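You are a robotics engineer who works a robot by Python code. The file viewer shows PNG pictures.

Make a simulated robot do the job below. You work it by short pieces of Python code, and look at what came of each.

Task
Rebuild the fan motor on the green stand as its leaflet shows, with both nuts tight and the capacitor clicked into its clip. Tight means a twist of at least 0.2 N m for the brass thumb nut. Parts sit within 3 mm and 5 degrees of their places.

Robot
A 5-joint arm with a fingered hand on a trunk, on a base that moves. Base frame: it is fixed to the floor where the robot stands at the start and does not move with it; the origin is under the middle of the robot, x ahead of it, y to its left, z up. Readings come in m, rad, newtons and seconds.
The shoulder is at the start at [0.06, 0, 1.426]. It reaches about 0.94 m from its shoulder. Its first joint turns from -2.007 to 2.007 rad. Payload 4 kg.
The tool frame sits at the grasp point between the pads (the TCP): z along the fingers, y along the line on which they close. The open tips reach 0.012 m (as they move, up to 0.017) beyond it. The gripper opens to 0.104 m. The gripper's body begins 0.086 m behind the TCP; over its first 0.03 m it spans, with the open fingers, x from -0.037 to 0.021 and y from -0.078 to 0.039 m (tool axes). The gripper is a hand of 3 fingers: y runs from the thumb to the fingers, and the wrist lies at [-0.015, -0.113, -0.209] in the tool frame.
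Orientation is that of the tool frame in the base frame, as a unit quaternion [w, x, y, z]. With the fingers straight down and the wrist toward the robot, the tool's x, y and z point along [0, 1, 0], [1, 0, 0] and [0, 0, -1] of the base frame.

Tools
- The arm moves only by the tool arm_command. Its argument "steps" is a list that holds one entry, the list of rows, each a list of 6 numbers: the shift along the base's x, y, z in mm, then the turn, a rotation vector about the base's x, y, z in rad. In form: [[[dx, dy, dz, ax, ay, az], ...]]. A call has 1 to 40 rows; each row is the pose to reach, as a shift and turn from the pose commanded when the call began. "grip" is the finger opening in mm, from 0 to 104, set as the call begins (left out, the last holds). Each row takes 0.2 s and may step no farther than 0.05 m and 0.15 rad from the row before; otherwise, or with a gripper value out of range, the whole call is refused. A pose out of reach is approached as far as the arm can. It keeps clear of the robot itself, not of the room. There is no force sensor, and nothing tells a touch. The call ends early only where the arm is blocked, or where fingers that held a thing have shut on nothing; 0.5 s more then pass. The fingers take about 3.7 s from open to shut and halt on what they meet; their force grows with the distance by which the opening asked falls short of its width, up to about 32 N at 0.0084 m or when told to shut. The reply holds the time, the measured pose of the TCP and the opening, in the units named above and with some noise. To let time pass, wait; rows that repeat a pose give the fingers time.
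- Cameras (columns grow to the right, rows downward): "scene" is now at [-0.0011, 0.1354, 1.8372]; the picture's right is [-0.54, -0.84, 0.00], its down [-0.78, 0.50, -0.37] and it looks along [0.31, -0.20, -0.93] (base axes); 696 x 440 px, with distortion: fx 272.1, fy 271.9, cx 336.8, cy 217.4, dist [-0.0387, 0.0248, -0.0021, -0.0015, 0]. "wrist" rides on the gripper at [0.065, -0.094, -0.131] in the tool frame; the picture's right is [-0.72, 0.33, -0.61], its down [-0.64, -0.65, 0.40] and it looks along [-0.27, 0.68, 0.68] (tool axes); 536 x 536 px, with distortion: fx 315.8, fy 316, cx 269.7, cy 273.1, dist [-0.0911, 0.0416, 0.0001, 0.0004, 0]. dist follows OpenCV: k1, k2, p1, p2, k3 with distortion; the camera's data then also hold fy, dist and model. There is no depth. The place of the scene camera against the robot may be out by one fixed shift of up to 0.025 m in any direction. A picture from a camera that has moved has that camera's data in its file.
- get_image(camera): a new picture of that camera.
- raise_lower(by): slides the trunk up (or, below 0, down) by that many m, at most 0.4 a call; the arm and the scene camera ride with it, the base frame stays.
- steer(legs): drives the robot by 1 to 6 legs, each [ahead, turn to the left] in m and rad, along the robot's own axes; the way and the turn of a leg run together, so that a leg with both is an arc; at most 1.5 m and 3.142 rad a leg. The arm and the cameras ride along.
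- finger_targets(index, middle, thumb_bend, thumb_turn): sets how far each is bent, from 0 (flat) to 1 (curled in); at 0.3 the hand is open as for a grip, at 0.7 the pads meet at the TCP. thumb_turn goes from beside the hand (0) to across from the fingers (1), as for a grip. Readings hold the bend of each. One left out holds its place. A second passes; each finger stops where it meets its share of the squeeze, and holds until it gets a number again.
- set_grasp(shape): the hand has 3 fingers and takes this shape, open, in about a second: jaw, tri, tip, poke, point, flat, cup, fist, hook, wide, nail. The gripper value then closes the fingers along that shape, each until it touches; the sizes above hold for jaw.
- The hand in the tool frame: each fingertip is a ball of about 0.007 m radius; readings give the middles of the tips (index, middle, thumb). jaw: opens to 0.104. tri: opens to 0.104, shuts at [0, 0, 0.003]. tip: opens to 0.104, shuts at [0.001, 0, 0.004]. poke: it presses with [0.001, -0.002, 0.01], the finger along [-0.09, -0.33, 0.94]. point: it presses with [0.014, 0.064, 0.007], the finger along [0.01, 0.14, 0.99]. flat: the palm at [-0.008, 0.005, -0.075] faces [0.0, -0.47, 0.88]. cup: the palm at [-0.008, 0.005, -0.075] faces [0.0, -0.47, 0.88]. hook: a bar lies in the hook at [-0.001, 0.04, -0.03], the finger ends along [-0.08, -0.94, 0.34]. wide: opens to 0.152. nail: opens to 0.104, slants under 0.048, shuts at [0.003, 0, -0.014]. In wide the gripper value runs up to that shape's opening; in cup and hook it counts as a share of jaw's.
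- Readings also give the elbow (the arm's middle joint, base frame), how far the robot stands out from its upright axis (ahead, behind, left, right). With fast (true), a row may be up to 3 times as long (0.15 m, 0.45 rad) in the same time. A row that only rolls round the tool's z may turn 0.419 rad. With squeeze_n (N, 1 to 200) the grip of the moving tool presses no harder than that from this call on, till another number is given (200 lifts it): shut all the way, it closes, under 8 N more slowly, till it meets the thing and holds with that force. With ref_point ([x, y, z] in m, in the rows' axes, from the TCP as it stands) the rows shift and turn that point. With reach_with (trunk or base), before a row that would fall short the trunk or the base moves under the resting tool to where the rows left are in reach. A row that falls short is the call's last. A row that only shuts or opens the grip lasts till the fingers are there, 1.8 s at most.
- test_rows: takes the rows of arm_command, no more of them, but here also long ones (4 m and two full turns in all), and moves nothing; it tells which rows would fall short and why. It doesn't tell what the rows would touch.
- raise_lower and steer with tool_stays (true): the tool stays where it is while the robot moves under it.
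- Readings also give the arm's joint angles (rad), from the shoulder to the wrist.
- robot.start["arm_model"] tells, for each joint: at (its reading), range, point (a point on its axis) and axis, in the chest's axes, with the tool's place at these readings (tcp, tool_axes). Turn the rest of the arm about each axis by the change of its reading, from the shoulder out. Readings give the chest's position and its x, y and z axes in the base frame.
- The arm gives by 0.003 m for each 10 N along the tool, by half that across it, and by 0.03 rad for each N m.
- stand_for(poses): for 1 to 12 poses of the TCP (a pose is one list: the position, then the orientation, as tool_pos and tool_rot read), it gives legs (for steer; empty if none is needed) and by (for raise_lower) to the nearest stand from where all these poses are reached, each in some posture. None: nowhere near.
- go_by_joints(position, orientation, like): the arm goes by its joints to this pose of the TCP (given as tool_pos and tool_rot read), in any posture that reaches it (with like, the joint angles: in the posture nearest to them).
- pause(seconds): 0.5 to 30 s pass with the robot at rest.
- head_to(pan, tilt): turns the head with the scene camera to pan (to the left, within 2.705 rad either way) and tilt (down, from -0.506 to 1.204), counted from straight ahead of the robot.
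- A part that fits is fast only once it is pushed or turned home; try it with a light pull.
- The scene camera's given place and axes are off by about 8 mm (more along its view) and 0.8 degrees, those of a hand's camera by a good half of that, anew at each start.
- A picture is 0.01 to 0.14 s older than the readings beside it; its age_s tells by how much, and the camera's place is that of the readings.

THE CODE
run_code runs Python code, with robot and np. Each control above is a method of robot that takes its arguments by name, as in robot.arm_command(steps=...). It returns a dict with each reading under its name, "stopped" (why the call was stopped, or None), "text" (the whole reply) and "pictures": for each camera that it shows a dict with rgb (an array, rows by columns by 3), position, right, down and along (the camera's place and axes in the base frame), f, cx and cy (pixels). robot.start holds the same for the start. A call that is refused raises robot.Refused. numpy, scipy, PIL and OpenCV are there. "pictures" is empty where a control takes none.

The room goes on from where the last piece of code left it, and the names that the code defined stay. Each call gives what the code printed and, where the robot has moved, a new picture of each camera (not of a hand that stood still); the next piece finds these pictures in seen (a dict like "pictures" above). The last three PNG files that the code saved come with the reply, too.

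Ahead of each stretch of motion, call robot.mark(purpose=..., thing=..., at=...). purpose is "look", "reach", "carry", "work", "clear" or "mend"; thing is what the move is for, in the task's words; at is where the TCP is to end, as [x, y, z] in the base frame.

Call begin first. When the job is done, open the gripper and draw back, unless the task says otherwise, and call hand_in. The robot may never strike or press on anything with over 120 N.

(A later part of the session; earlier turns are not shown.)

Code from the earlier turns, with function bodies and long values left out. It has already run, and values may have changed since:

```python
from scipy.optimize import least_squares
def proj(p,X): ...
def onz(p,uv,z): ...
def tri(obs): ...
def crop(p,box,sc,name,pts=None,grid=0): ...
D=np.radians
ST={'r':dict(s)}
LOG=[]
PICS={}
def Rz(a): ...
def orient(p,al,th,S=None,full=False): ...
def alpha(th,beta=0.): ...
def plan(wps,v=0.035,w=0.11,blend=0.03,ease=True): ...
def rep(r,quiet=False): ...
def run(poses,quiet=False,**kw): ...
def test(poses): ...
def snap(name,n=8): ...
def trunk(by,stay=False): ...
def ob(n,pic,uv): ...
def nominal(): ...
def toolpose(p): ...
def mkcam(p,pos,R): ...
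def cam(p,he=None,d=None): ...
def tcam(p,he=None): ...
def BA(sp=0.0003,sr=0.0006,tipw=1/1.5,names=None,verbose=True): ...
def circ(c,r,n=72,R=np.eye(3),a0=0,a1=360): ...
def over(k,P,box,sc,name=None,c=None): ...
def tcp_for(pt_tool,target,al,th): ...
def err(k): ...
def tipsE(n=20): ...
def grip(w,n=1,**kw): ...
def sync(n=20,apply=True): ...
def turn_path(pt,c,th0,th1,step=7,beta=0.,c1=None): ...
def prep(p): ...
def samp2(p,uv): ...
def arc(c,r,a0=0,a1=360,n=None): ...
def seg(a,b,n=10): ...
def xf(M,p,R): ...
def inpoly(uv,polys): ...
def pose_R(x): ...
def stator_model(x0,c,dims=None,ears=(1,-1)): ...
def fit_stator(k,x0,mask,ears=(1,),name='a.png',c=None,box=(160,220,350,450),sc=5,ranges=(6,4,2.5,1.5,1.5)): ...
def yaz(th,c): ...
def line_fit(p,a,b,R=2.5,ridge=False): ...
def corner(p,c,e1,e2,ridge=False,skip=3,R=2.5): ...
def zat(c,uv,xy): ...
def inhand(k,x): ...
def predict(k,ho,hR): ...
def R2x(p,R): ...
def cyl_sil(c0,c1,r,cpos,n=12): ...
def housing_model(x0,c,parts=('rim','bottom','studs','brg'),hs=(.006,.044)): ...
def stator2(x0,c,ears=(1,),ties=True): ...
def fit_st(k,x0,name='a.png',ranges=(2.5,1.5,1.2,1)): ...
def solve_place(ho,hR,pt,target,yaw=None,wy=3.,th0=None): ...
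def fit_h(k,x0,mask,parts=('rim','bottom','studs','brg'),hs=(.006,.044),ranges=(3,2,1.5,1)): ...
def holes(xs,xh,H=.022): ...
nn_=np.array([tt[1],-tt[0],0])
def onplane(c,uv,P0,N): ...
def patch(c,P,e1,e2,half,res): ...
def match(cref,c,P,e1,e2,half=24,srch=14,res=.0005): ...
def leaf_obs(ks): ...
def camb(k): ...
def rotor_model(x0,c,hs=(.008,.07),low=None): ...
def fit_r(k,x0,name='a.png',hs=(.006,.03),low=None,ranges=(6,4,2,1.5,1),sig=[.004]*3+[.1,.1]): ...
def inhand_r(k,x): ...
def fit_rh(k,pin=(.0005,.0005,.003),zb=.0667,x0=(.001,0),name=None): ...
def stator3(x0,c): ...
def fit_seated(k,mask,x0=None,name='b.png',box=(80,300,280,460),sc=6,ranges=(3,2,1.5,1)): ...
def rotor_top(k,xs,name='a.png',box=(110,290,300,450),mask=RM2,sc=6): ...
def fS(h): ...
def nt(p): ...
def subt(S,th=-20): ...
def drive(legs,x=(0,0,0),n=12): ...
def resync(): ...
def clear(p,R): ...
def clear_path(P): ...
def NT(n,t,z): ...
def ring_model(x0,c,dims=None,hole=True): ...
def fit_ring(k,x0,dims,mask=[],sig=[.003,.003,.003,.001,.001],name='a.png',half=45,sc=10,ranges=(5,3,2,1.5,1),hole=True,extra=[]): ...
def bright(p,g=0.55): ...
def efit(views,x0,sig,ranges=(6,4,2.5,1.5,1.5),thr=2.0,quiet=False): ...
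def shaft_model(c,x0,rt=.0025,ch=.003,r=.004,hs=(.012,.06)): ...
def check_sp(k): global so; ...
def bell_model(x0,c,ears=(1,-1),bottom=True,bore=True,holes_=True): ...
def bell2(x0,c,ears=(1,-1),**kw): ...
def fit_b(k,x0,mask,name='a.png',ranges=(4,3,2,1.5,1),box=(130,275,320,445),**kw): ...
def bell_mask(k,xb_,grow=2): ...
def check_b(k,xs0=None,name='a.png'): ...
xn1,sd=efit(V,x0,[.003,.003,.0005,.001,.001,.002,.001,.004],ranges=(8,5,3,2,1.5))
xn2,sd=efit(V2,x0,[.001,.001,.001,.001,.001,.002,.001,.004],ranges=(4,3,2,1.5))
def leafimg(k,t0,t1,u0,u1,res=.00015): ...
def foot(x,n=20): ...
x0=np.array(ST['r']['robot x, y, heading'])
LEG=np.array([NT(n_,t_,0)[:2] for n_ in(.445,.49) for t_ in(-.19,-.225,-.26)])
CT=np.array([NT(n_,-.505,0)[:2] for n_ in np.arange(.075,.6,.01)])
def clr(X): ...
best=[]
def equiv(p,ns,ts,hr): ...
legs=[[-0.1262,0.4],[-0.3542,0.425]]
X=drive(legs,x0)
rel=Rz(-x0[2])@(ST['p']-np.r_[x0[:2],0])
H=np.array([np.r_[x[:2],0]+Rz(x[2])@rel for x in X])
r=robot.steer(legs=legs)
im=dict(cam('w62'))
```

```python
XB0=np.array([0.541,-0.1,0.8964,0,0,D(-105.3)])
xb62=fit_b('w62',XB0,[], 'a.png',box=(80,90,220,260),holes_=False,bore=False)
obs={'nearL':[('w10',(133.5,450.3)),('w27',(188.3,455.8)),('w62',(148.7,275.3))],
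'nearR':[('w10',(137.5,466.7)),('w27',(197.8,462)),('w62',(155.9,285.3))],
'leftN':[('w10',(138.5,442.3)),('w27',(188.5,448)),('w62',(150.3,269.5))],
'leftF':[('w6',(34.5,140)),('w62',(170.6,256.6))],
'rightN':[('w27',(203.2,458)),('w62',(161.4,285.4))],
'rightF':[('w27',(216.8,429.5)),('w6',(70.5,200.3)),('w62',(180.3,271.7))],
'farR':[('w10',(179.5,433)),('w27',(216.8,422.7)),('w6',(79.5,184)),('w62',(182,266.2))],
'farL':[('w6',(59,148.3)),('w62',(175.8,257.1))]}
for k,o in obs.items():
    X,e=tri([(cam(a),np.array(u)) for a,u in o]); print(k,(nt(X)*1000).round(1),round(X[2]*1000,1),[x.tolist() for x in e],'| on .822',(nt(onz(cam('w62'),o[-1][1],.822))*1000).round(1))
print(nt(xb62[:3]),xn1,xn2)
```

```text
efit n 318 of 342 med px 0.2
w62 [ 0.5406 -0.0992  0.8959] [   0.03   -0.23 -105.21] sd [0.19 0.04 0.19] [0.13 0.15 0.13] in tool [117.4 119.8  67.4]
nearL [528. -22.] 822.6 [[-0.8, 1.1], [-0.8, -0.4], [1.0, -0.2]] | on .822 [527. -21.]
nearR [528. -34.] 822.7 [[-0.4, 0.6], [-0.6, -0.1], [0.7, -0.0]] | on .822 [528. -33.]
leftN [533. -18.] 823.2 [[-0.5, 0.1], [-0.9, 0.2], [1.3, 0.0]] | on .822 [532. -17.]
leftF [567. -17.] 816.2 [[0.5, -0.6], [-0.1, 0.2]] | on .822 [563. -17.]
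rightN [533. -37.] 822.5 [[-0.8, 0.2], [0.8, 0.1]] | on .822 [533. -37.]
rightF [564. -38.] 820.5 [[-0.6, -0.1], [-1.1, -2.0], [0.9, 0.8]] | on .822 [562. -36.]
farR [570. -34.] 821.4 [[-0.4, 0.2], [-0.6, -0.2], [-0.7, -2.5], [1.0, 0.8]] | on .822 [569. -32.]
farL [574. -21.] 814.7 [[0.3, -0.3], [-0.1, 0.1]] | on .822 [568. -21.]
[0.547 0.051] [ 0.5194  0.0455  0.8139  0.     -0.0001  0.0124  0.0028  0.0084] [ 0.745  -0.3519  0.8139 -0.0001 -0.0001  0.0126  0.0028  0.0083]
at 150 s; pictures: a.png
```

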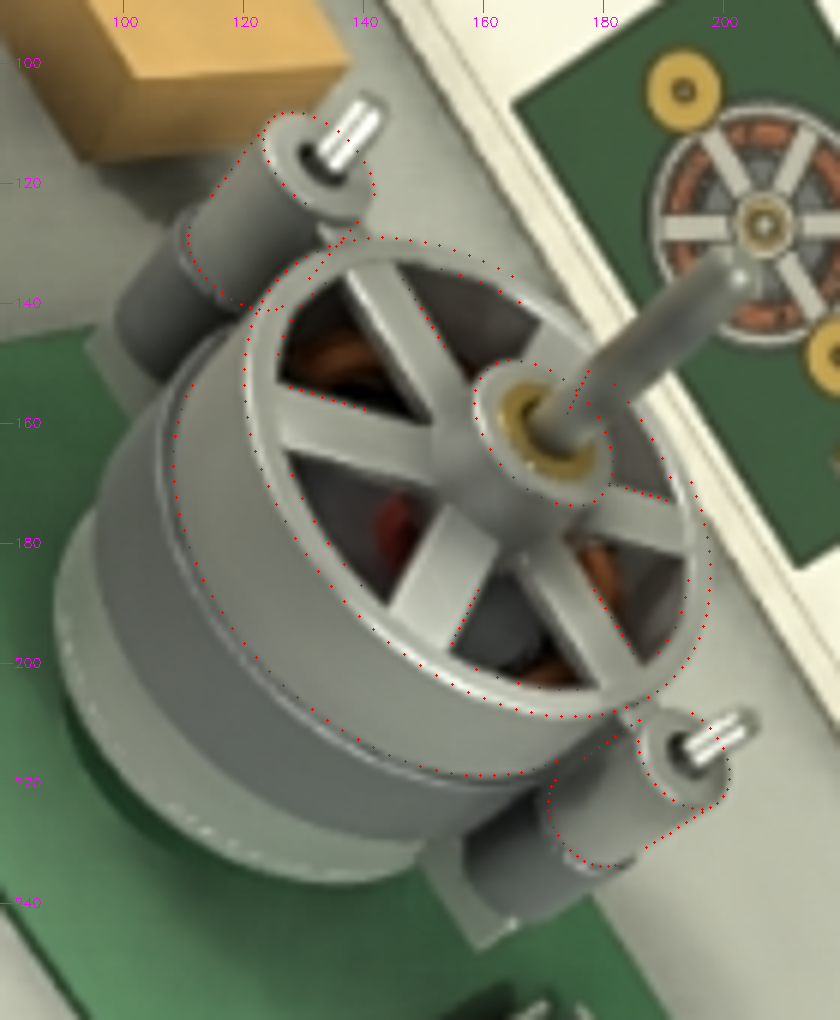

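```python
T=sorted([(l[2]['width'],l[2]['fingertips'][0],l[2]['fingertips'][2],l[2]['bend']) for l in LOG if l[2]['shape']=='tip'])
last=-1
for t_ in T:
    if t_[0]-last>.002: print(t_); last=t_[0]
PN=np.array([0.0005,-0.0005,0.0075])
th=D(-40); al=alpha(th)
pa=tcp_for(PN,[0.5194,0.0455,0.850+0.12],al,th)
P=plan([(pa,al,th)],v=0.04); clear_path(P); test(P)
robot.mark(purpose='reach',thing='brass thumb nut',at=[0.519,0.0455,0.817])
r=robot.set_grasp(shape='tip'); rep(r)
run(P,grip=42,squeeze_n=20)
trunk(-0.12); resync()
snap('w63',8); err('w63'); print(ST['r']['fingertips'])
```

```text
(0.0058, [0.0008, 0.0089, 0.0032], [0.0003, -0.0076, 0.0023], [0.68, 0.99, 0.69, 1.0])
(0.0084, [0.001, 0.0115, 0.0036], [0.0006, -0.0138, 0.0026], [0.66, 1.0, 0.66, 1.0])
(0.0106, [0.0005, 0.0117, 0.0045], [0.0001, -0.0146, 0.0028], [0.65, 0.97, 0.65, 1.0])
(0.0137, [0.0007, 0.0125, 0.0041], [-0.0003, -0.0138, 0.0014], [0.66, 0.96, 0.64, 1.0])
(0.0205, [0.0001, 0.0157, 0.0026], [0.0004, -0.0171, 0.0031], [0.64, 0.94, 0.62, 1.0])
(0.0231, [0.0007, 0.0171, 0.0041], [0.0003, -0.0174, 0.002], [0.62, 0.92, 0.6, 1.0])
(0.0315, [0.0009, 0.0219, 0.0037], [0.0002, -0.0229, 0.0021], [0.58, 0.93, 0.58, 1.0])
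(0.0352, [-0.0002, 0.0238, 0.0043], [0.0006, -0.0256, 0.0035], [0.57, 0.93, 0.57, 1.0])
(0.1003, [0.0, 0.0568, 0.0032], [0.0003, -0.0583, 0.0022], [0.31, 0.91, 0.3, 0.98])
{'wall': np.float64(0.382), 'table': np.float64(0.165), 'coil': np.float64(0.522), 'fan': np.float64(0.243)}
every row is in reach
fingertips at the last pose, as now bent (base frame): [[0.553, 0.093, 0.971], [0.564, 0.082, 0.978], [0.48, 0.004, 0.975]] 9
t 153.4 stop None pos [0.4149, -0.1973, 0.9842] err mm [ 0.1 -1.   0.2] rot err deg [ 0.06 -0.03 -0.  ] w 0.098 bend [0.31, 0.9, 0.33, 0.97] q [1.508, 0.935, 0.0, 2.389, 0.0, -0.859, -0.314] chest [0.0242, -0.1455, 1.3758]
t 155.8 stop None pos [0.5191, 0.047, 0.9774] err mm [ 1.6 -0.8  0.5] rot err deg [ 0.05 -0.08 -0.1 ] w 0.0416 bend [0.54, 0.93, 0.53, 1.0] q [0.915, 1.009, 0.0, 2.105, 0.0, -0.75, -0.698] chest [0.0242, -0.1453, 1.3758]
   joints allow a turn about the tool's z of [0.0, 0.0]
t 157.8 stop None pos [0.5187, 0.0474, 0.8581] err mm [ 1.2 -0.4  1.2] rot err deg [ 0.07 -0.09 -0.2 ] w 0.0416 bend [0.54, 0.93, 0.53, 1.0] q [0.913, 1.007, 0.0, 2.107, 0.0, -0.752, -0.696] chest [0.0236, -0.1445, 1.2551]
cmd [0.5194 0.0478 0.8578] [0.5175 0.0478 0.8569]
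resync [0.5194 0.0478 0.8578] [ 44.65 -39.96   0.05] [ 0.0445 -0.0882  1.2551]
w63 true-cmd mm [0.38 0.44 2.14] deg [-0.    0.14 -0.01]
[[-0.0003, 0.0284, 0.0038], [-0.0094, -0.0047, -0.0466], [-0.0001, -0.0293, 0.0028]]
at 158 s; pictures: scene, wrist
```

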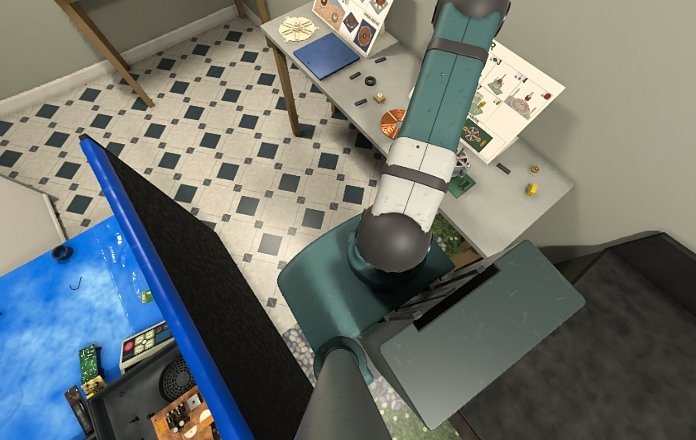

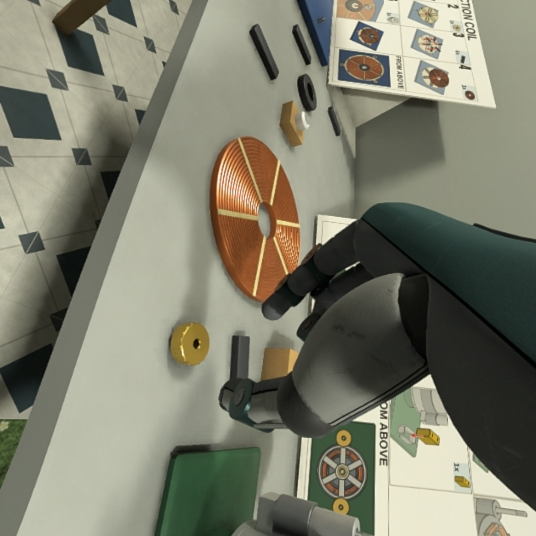

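```python
ND=(.0125,.0028,.0084)
x=fit_ring('w63',xn1[:5],ND,sig=[.003,.003,.001,.001,.001],half=32,sc=14)
x_=fit_ring('w63',xn1[:5],ND,sig=[.003,.003,.005,.001,.001],name=None)
crop(cam('w63'),(160,312,224,376),14,'b.png',grid=10)
```

```text
efit n 83 of 84 med px 0.2
w63 [0.5205 0.0459 0.8135] [-0.  0.] sd [0.4 0.1 0.4] in tool mm [19.  -1.3 42.4]
efit n 83 of 84 med px 0.2
w63 [0.5209 0.0459 0.8132] [-0. -0.] sd [0.5 0.1 0.4] in tool mm [18.9 -1.1 42.8]
at 158 s; pictures: a.png, b.png
```

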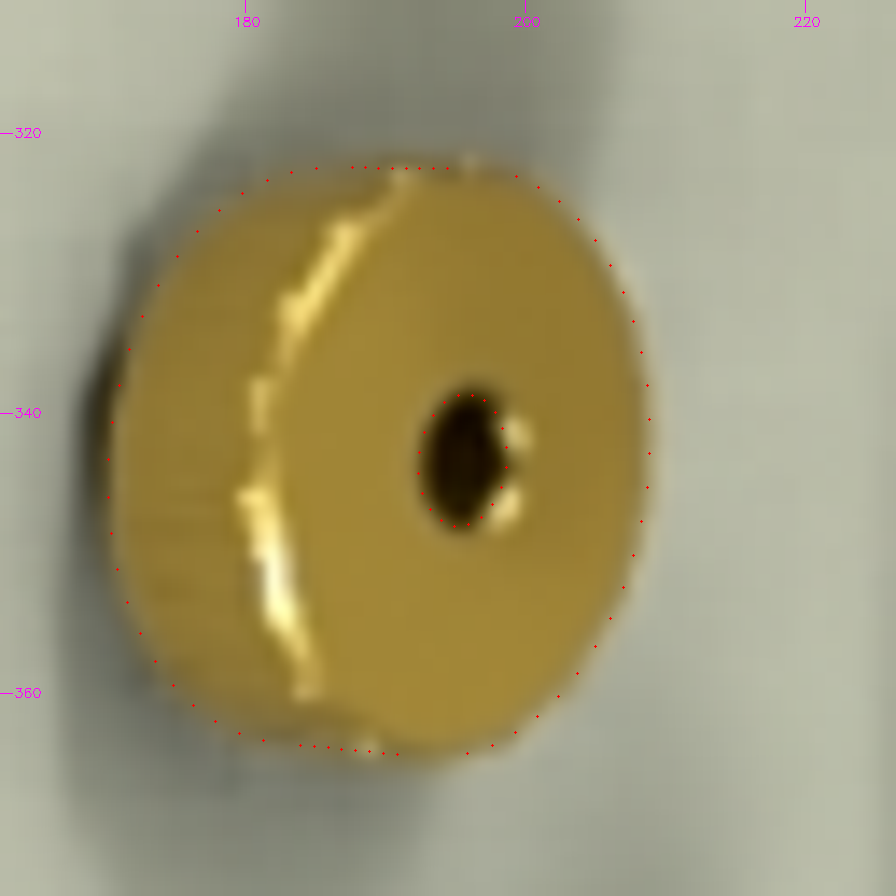

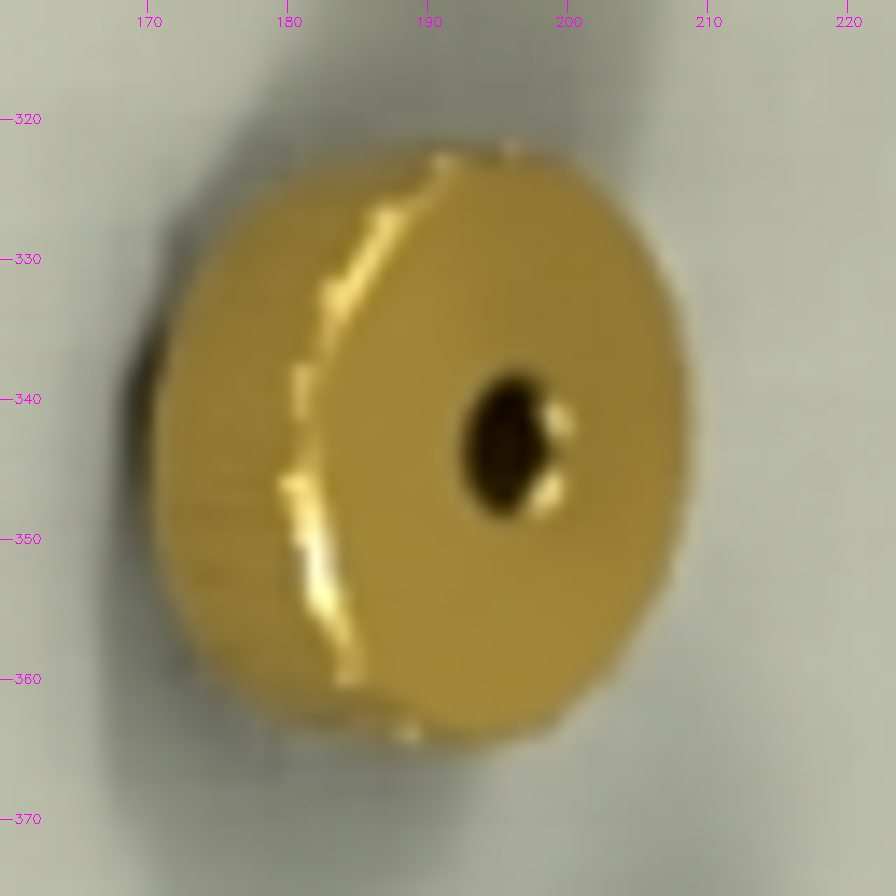

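```python
PN=np.array([0.0003,-0.0005,0.0033])
def pin_at(k): 
    a_,R_=toolpose(PICS[k]); return a_+R_@PN
d=x[:3]-[0,0,.0032]-pin_at('w63'); print(d)
P=plan([(ST['p']+d,al,th)],v=0.015); clear_path(P)
robot.mark(purpose='reach',thing='brass thumb nut',at=[float(v) for v in ST['p']+d])
run(P,grip=36)
snap('w64',8); err('w64'); print(ST['r']['fingertips'])
x=fit_ring('w64',x,ND,sig=[.003,.003,.002,.001,.001],half=55,sc=9)
print('nut top - pinch mm',((x[:3]-pin_at('w64'))*1000).round(1))
```

```text
[ 0.0001 -0.0012 -0.0466]
{'wall': np.float64(0.379), 'table': np.float64(-0.0), 'coil': np.float64(0.489), 'fan': np.float64(0.181)}
t 159.1 stop None pos [0.5197, 0.0457, 0.8126] err mm [ 0.1 -0.9  1.3] rot err deg [-0.18  0.25  0.11] w 0.0363 bend [0.56, 0.93, 0.57, 1.0] q [0.916, 1.143, 0.0, 2.016, 0.0, -0.791, -0.7] chest [0.0233, -0.1444, 1.2552]
   joints allow a turn about the tool's z of [0.0, 0.0]
w64 true-cmd mm [-0.09 -0.79  1.83] deg [-0.22  0.4   0.1 ]
[[-0.0004, 0.0249, 0.0043], [-0.0094, -0.0047, -0.0466], [-0.0001, -0.0262, 0.0026]]
efit n 84 of 84 med px 0.2
w64 [0.5184 0.045  0.8142] [0. 0.] sd [0.4 0.1 0.3] in tool mm [-0.3 -1.4 -1.1]
nut top - pinch mm [-1.6  0.3  4.2]
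at 159 s; pictures: scene, wrist, a.png
```

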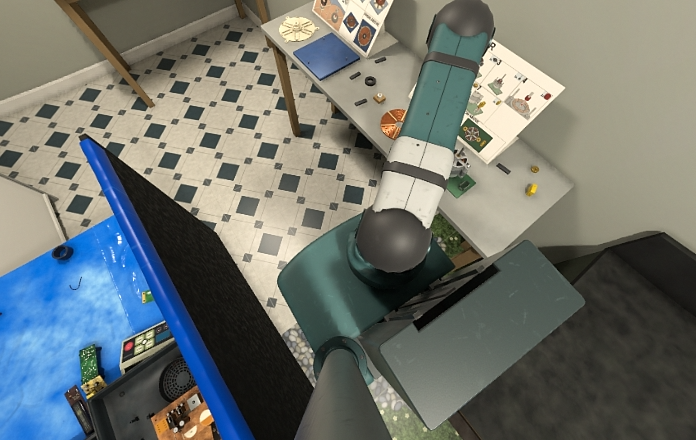

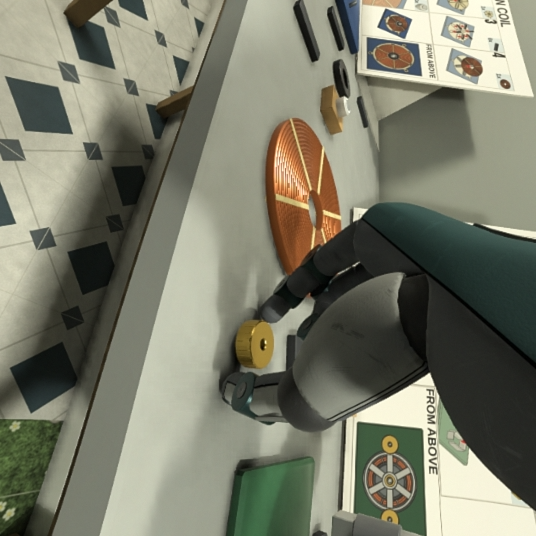

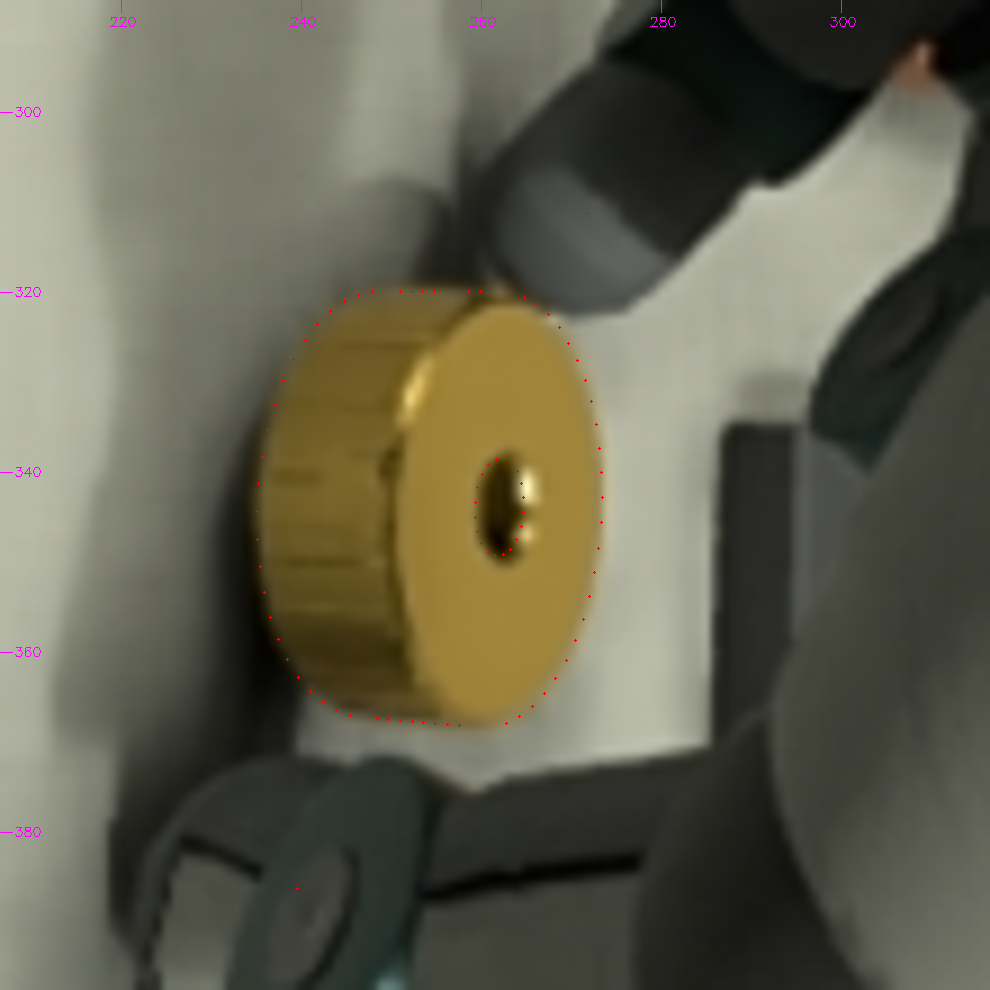

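```python
robot.mark(purpose='reach',thing='brass thumb nut',at=[float(v) for v in ST['p']])
grip(0,squeeze_n=12)
snap('w65',8); err('w65'); print(ST['r']['fingertips'])
x=fit_ring('w65',x,ND,sig=[.003,.003,.002,.05,.05],half=55,sc=9)
print('nut top - pinch mm',((x[:3]-pin_at('w65'))*1000).round(1))
```

```text
t 160.6 stop None pos [0.5196, 0.0461, 0.8126] err mm [ 0.  -0.5  1.3] rot err deg [0.01 0.06 0.07] w 0.0172 bend [0.61, 0.96, 0.64, 1.0] q [0.916, 1.145, 0.0, 2.016, 0.0, -0.796, -0.7] chest [0.0233, -0.1444, 1.2551]
   joints allow a turn about the tool's z of [0.0, 0.0]
w65 true-cmd mm [0.61 0.15 2.14] deg [-0.04  0.08  0.12]
[[0.0, 0.0185, 0.0034], [-0.0093, -0.0038, -0.0524], [0.0002, -0.0156, 0.0032]]
efit n 66 of 84 med px 0.41
w65 [0.5105 0.0468 0.8202] [-1.3  4.4] sd [0.6 0.1 0.4] in tool mm [ 3.4 -6.5 -9.3]
nut top - pinch mm [-10.3   1.2   9.9]
at 161 s; pictures: scene, wrist, a.png
```

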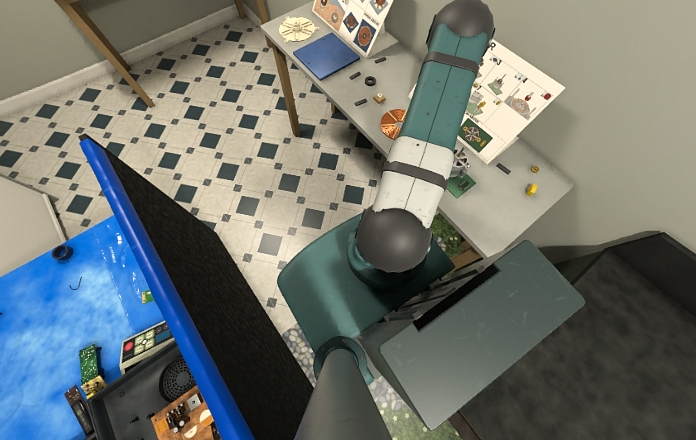

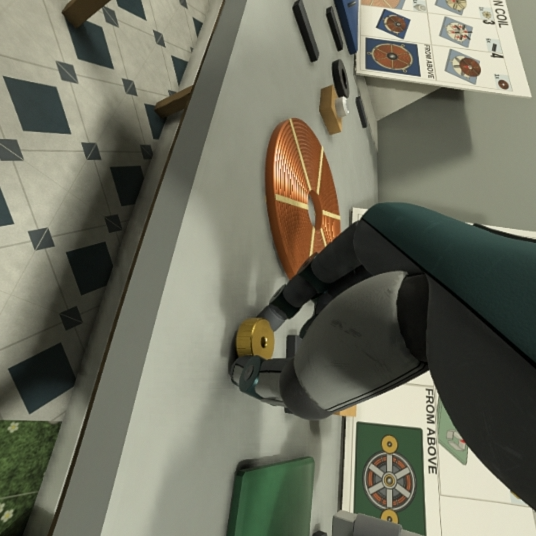

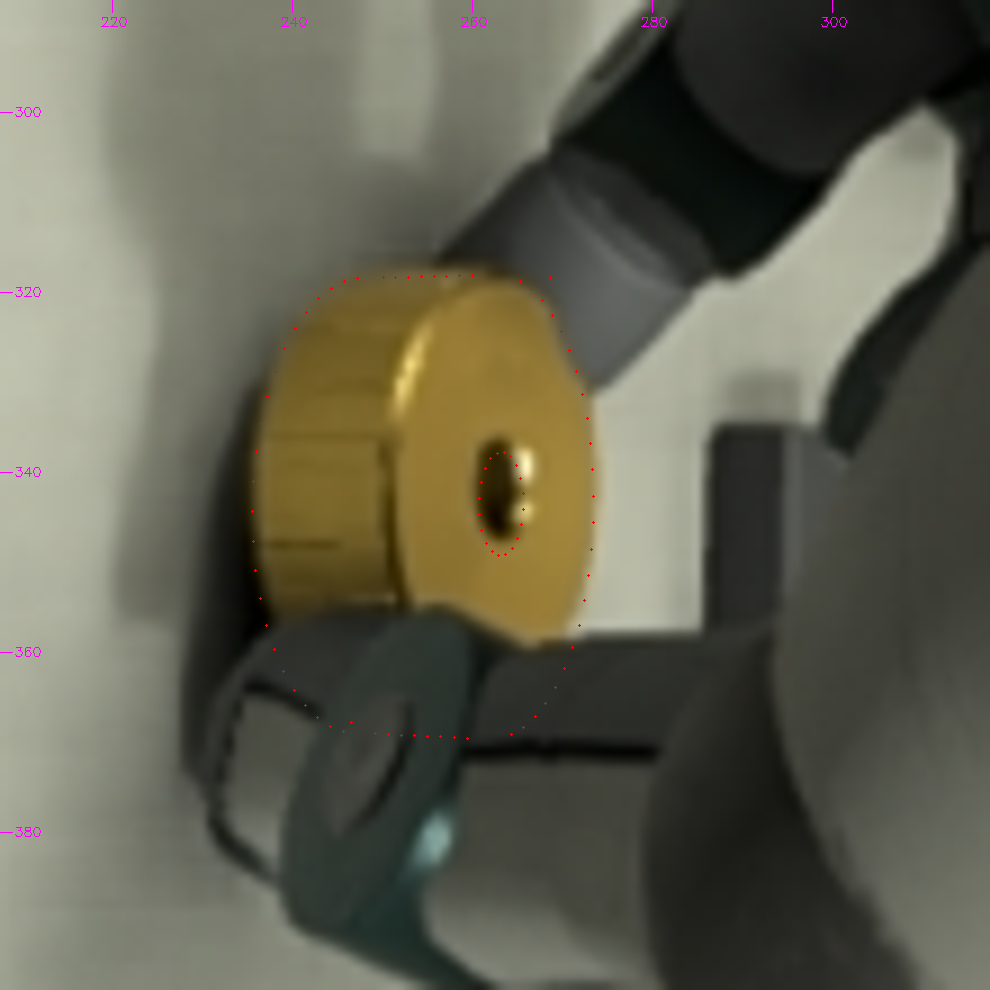

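```python
MN=[np.array([[225,357],[240,353.5],[258,352.5],[267,357],[290,356],[290,400],[225,400]]),np.array([[267,321],[275,315],[285,325],[274,332]])]
x64=np.array([0.5197,0.0458,0.8140,0,0])
x=fit_ring('w65',x64,(.0126,.0028,.0085),mask=MN,sig=[.002,.002,.001,.05,.05],half=55,sc=9)
print('nut top - pinch mm',((x[:3]-pin_at('w65'))*1000).round(1))
x2=fit_ring('w64',x64,(.0126,.0028,.0085),mask=MN,sig=[.002,.002,.001,.05,.05],name=None)
x2=fit_ring('w64',x64,(.0126,.0028,.0085),mask=[],sig=[.002,.002,.001,.05,.05],name=None)
for i in range(3):
    r=robot.get_image(camera='wrist'); print({k:r[k] for k in r if k in('width','bend','fingertips')})
```

```text
efit n 58 of 84 med px 0.3
w65 [0.5195 0.047  0.8147] [-0.6  0.5] sd [0.8 0.1 0.5] in tool mm [ 0.  -0.3 -1.4]
nut top - pinch mm [-1.2  1.4  4.3]
efit n 61 of 84 med px 0.29
w64 [0.5188 0.0449 0.8141] [-0.2  0.7] sd [0.8 0.1 0.5] in tool mm [-0.5 -1.2 -0.8]
efit n 84 of 84 med px 0.24
w64 [0.5193 0.0449 0.8137] [0.5 0.4] sd [0.5 0.1 0.3] in tool mm [-0.7 -0.8 -0.3]
{}
{}
{}
at 161 s; pictures: a.png
```

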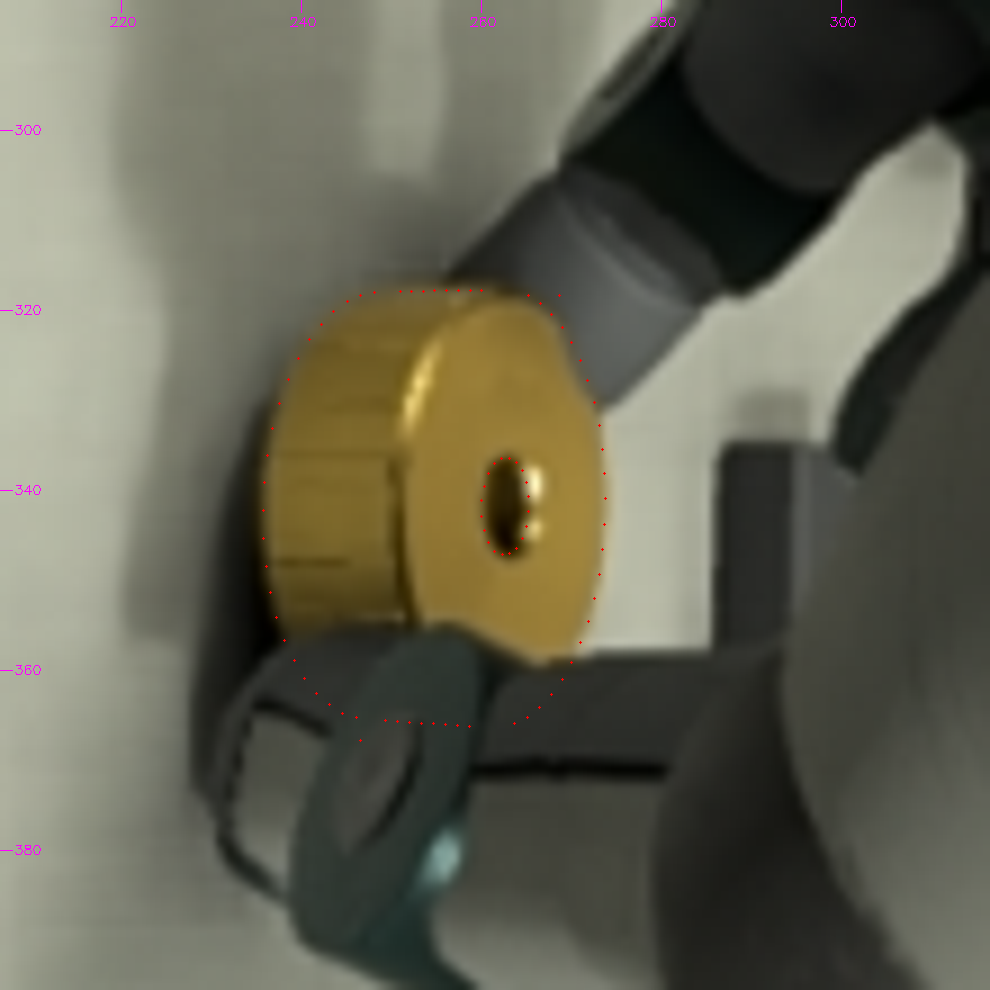

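```python
a_,R_=toolpose(PICS['w65']); hn=np.array([-.0003,.0001,-.0008]); hnR=R_.T@np.eye(3)
STL=np.array([0.5538,-0.055,0.9135]); STR=np.array([0.5282,-0.1455,0.9135])
pt=tcp_for(hn,[STL[0],STL[1],0.936],al,th)
P=plan([(ST['p']+[0,0,.03],al,th),(ST['p']+[.005,-.015,.125],),(pt+[-.003,.01,.012],),(pt,)],v=0.025,blend=0.025); clear_path(P)
print([np.round(p[0],3).tolist() for p in P])
robot.mark(purpose='carry',thing='brass thumb nut',at=[float(v) for v in pt])
run(P)
snap('w66',8); err('w66'); print(ST['r']['fingertips'])
crop(cam('w66'),(170,280,330,440),6,'b.png',grid=20)
```

```text
{'wall': np.float64(0.315), 'table': np.float64(0.004), 'coil': np.float64(0.489), 'fan': np.float64(0.165)}
[[0.52, 0.047, 0.816], [0.52, 0.047, 0.829], [0.52, 0.045, 0.85], [0.521, 0.041, 0.874], [0.523, 0.038, 0.898], [0.524, 0.033, 0.921], [0.529, 0.02, 0.935], [0.536, -0.0, 0.941], [0.543, -0.023, 0.944], [0.55, -0.042, 0.943], [0.553, -0.052, 0.938], [0.554, -0.055, 0.935]]
t 163.4 stop None pos [0.5551, -0.0551, 0.934] err mm [ 1.3  0.  -1.2] rot err deg [-0.17  0.15  0.17] w 0.0179 bend [0.61, 1.0, 0.64, 1.0] q [1.129, 0.785, 0.0, 2.159, 0.0, -0.576, -0.702] chest [0.0236, -0.1445, 1.2551]
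   joints allow a turn about the tool's z of [0.0, 0.0]
w66 true-cmd mm [ 1.85 -1.1   0.19] deg [-0.22  0.25  0.17]
[[0.0, 0.0185, 0.0034], [-0.0089, -0.0038, -0.0578], [0.0, -0.0167, 0.0028]]
at 163 s; pictures: scene, wrist, b.png
```

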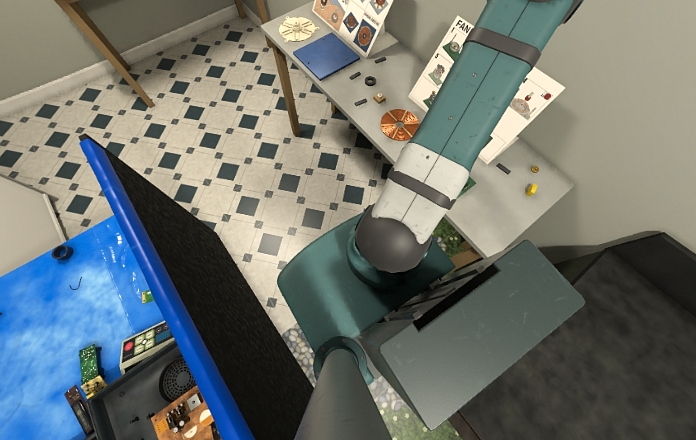

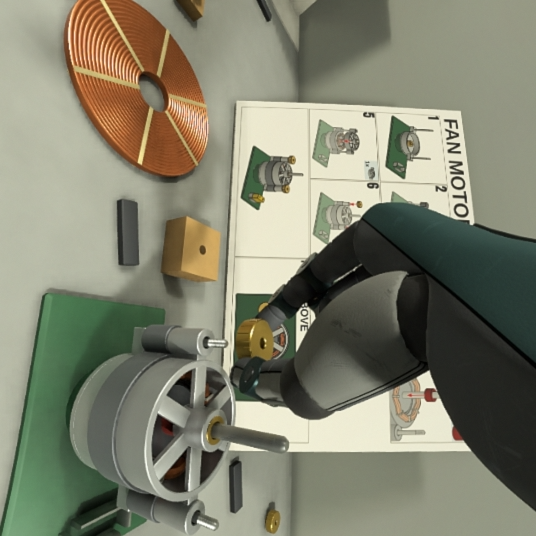

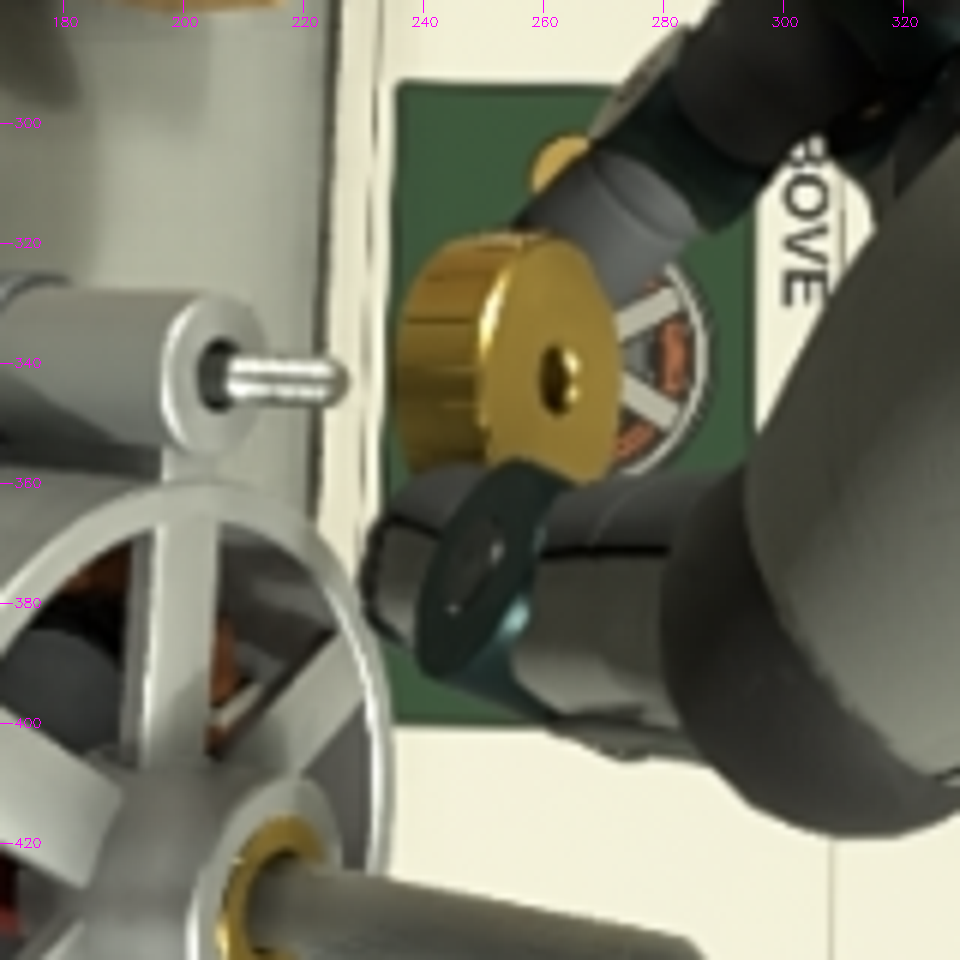

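```python
MH=[np.array([[226,385],[229,360],[234,355],[232,325],[250,314],[275,285],[380,190],[536,190],[536,530],[420,390],[310,425],[270,410]])]
xb=fit_b('w66',XB0,MH,'a.png',box=(90,310,260,536),holes_=False,bore=False)
ND2=(.0126,.0028,.0085)
MN=[np.array([[225,358],[240,355],[258,354],[267,358],[290,357],[290,400],[225,400]]),np.array([[267,321],[275,315],[285,325],[274,332]])]
a_,R_=toolpose(PICS['w66'])
xn=fit_ring('w66',np.r_[a_+R_@hn,0,0],ND2,mask=MN,sig=[.001,.001,.001,.05,.05],half=55,sc=9,name='b.png')
def studs(xb): 
    R=Rz(xb[5]); return xb[:3]+R@[-.047,0,.0171], xb[:3]+R@[.047,0,.0171]
sl,sr=studs(xb); print('stud',sl,sr,'nut-stud mm',((xn[:3]-sl)*1000).round(1))
c=cam('w66'); print(proj(c,[sl,sl-[0,0,.0151],sr]))
v=xn[:3]-c['position']; v/=np.linalg.norm(v); print('view',v,R_.T@v)
over('w66',[circ(sl-[0,0,.0015],.0025),circ(sl-[0,0,.0151],.0025),circ(sl-[0,0,.0151],.008)],(190,322,240,362),20,'c.png')
```

```text
efit n 293 of 342 med px 0.18
w66 [ 0.5409 -0.1021  0.897 ] [   0.29    0.1  -104.94] sd [0.08 0.07 0.1 ] [0.08 0.09 0.09] in tool [ -8.  -38.7  47.2]
efit n 61 of 84 med px 0.31
w66 [ 0.5546 -0.0562  0.9363] [-2.6  1.9] sd [0.7 0.2 0.4] in tool mm [ 0.1 -0.8 -1.1]
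stud [ 0.553  -0.0567  0.9141] [ 0.5288 -0.1475  0.9141] nut-stud mm [ 1.6  0.5 22.2]
[[226.2108 342.6174]
 [205.289  341.5282]
 [217.2871 526.2114]]
view [ 0.8291 -0.2399 -0.505 ] [-0.3817  0.5324  0.7556]
at 163 s; pictures: a.png, b.png, c.png
```

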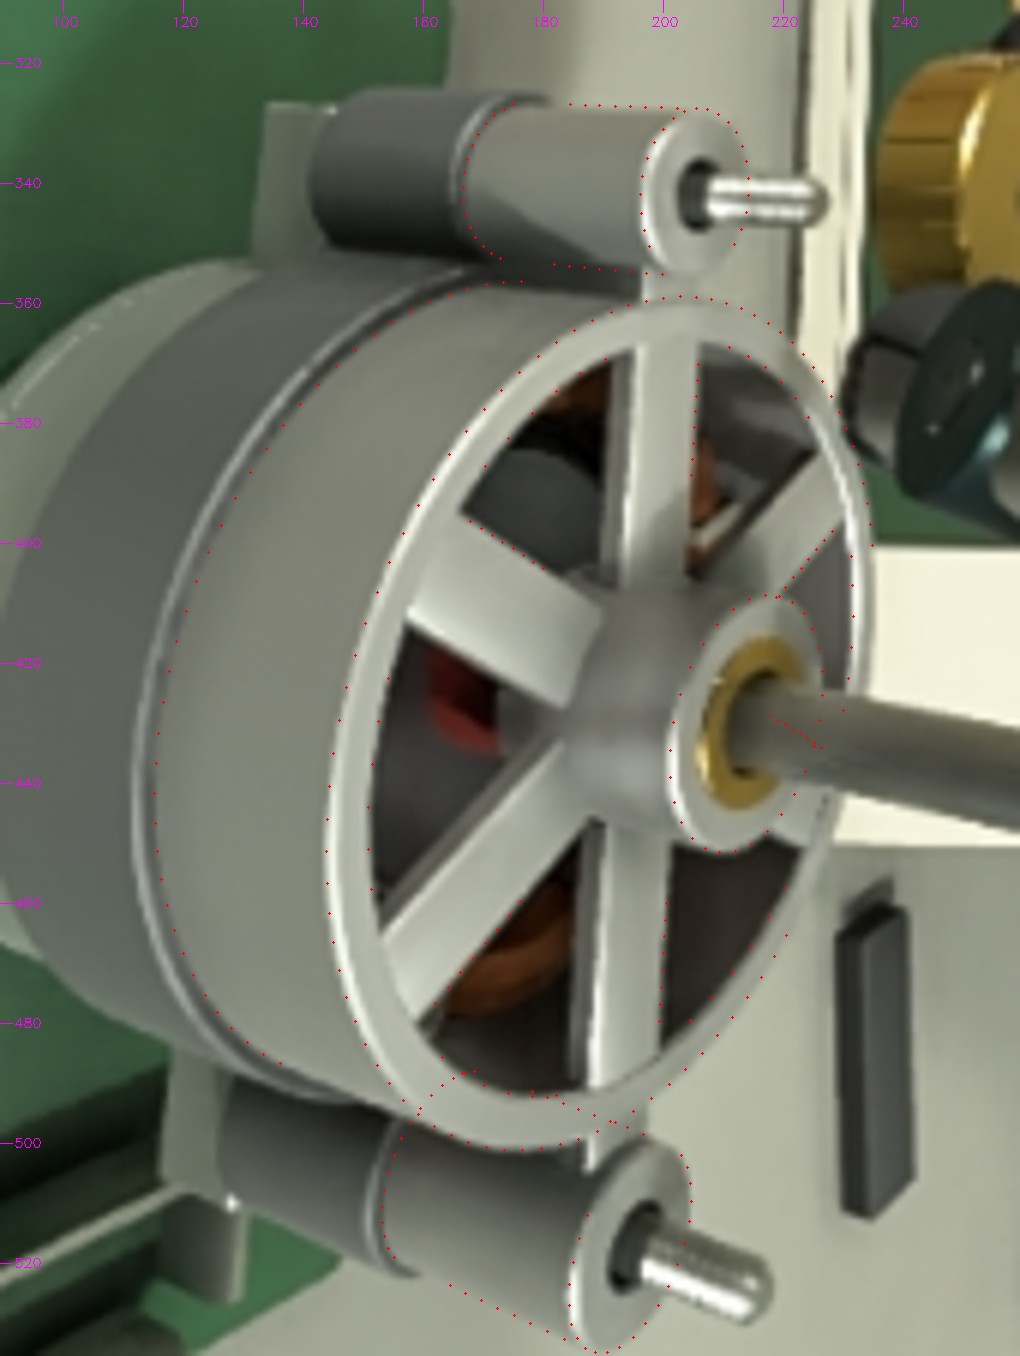

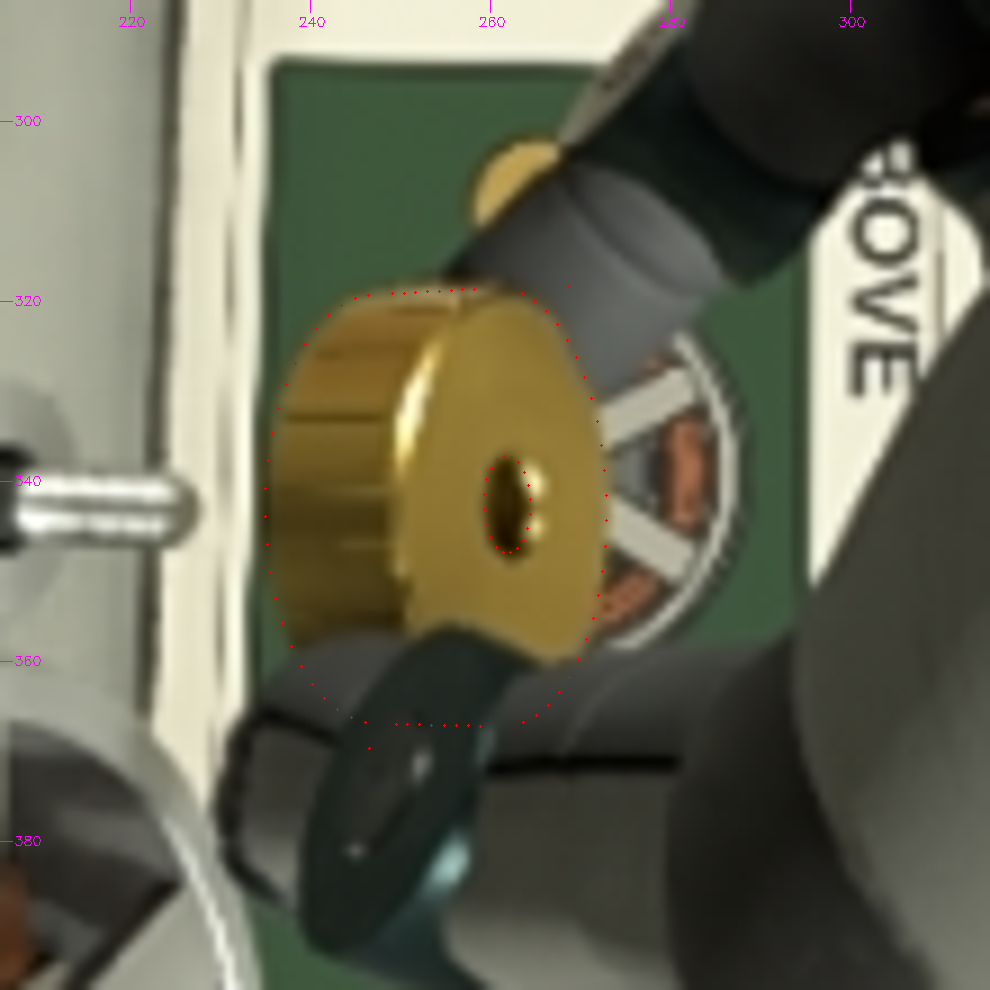

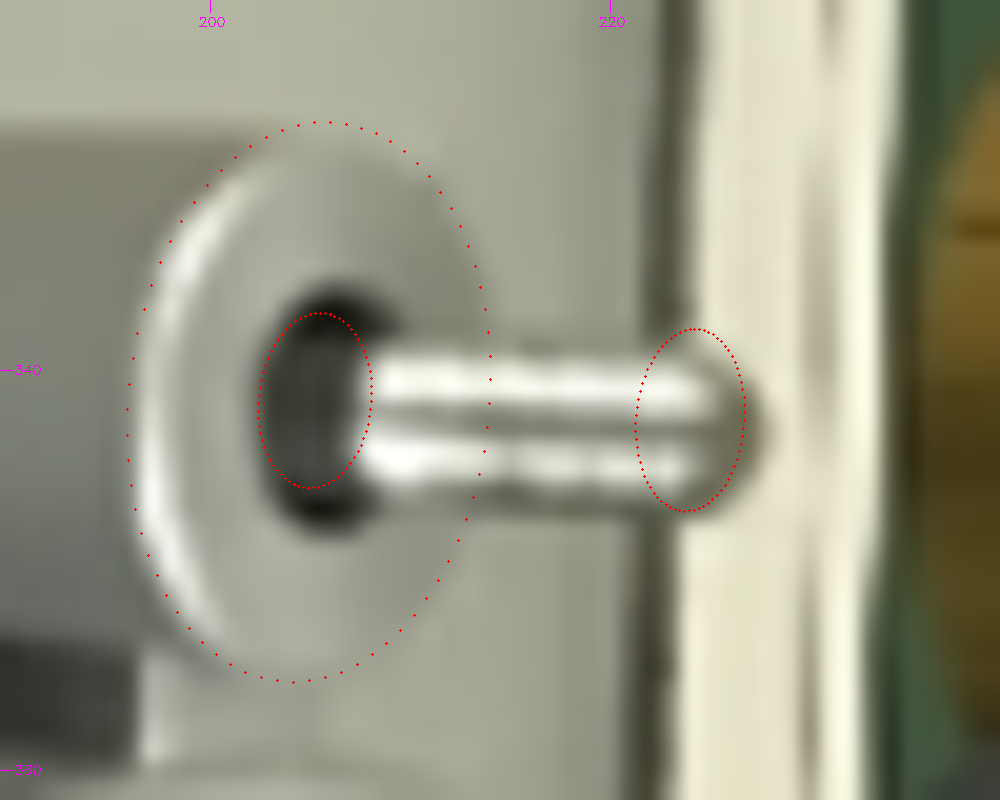

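```python
def meas(k,side,xn0=None,mask=None,tilt=.03,show=True,sig=.001):
    c=cam(k); fn=bell2(XB0,c,holes_=False,bore=False); a_,R_=toolpose(PICS[k])
    xb,sd=efit([(c,fn,MH)],XB0,[.003]*3+[.01]*3,ranges=(4,3,2,1.5,1),quiet=True)
    st=studs(xb)[side]
    xn=fit_ring(k,np.r_[a_+R_@hn,0,0] if xn0 is None else xn0,ND2,mask=MN if mask is None else mask,sig=[sig]*3+[tilt]*2,half=60,sc=8,name='a.png' if show else None,extra=[circ(st-[0,0,.0151],.008)])
    print('bell',xb[:3].round(4),'nut top - stud top mm',((xn[:3]-st)*1000).round(1),'pinch - stud top',((pin_at(k)-st)*1000).round(1)); return xb,xn,st
robot.mark(purpose='carry',thing='brass thumb nut',at=[0.5538,-0.055,0.922])
run(plan([(ST['p']+[-.0015,-.0005,-.0078],al,th)],v=0.004))
snap('w67',8); err('w67'); print(ST['r']['fingertips'])
xb,xn,st=meas('w67',0)
```

```text
t 164.4 stop None pos [0.5517, -0.0549, 0.9272] err mm [-0.6  0.7 -0.2] rot err deg [-0.14  0.01  0.35] w 0.0179 bend [0.61, 1.0, 0.64, 1.0] q [1.127, 0.805, 0.0, 2.159, 0.0, -0.597, -0.702] chest [0.0236, -0.1444, 1.2551]
   joints allow a turn about the tool's z of [0.0, 0.0]
w67 true-cmd mm [ 0.93 -0.33  1.11] deg [-0.13  0.21  0.26]
[[0.0, 0.0185, 0.0034], [-0.0089, -0.0038, -0.0578], [0.0, -0.0167, 0.0028]]
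efit n 58 of 84 med px 0.24
w67 [ 0.5528 -0.0561  0.9291] [-0.5  0.8] sd [0.7 0.2 0.4] in tool mm [-0.2 -0.4 -0.7]
bell [ 0.5403 -0.1012  0.897 ] nut top - stud top mm [ 0.3 -0.3 15. ] pinch - stud top [ 1.  -1.5 11.3]
at 164 s; pictures: scene, wrist, a.png
```

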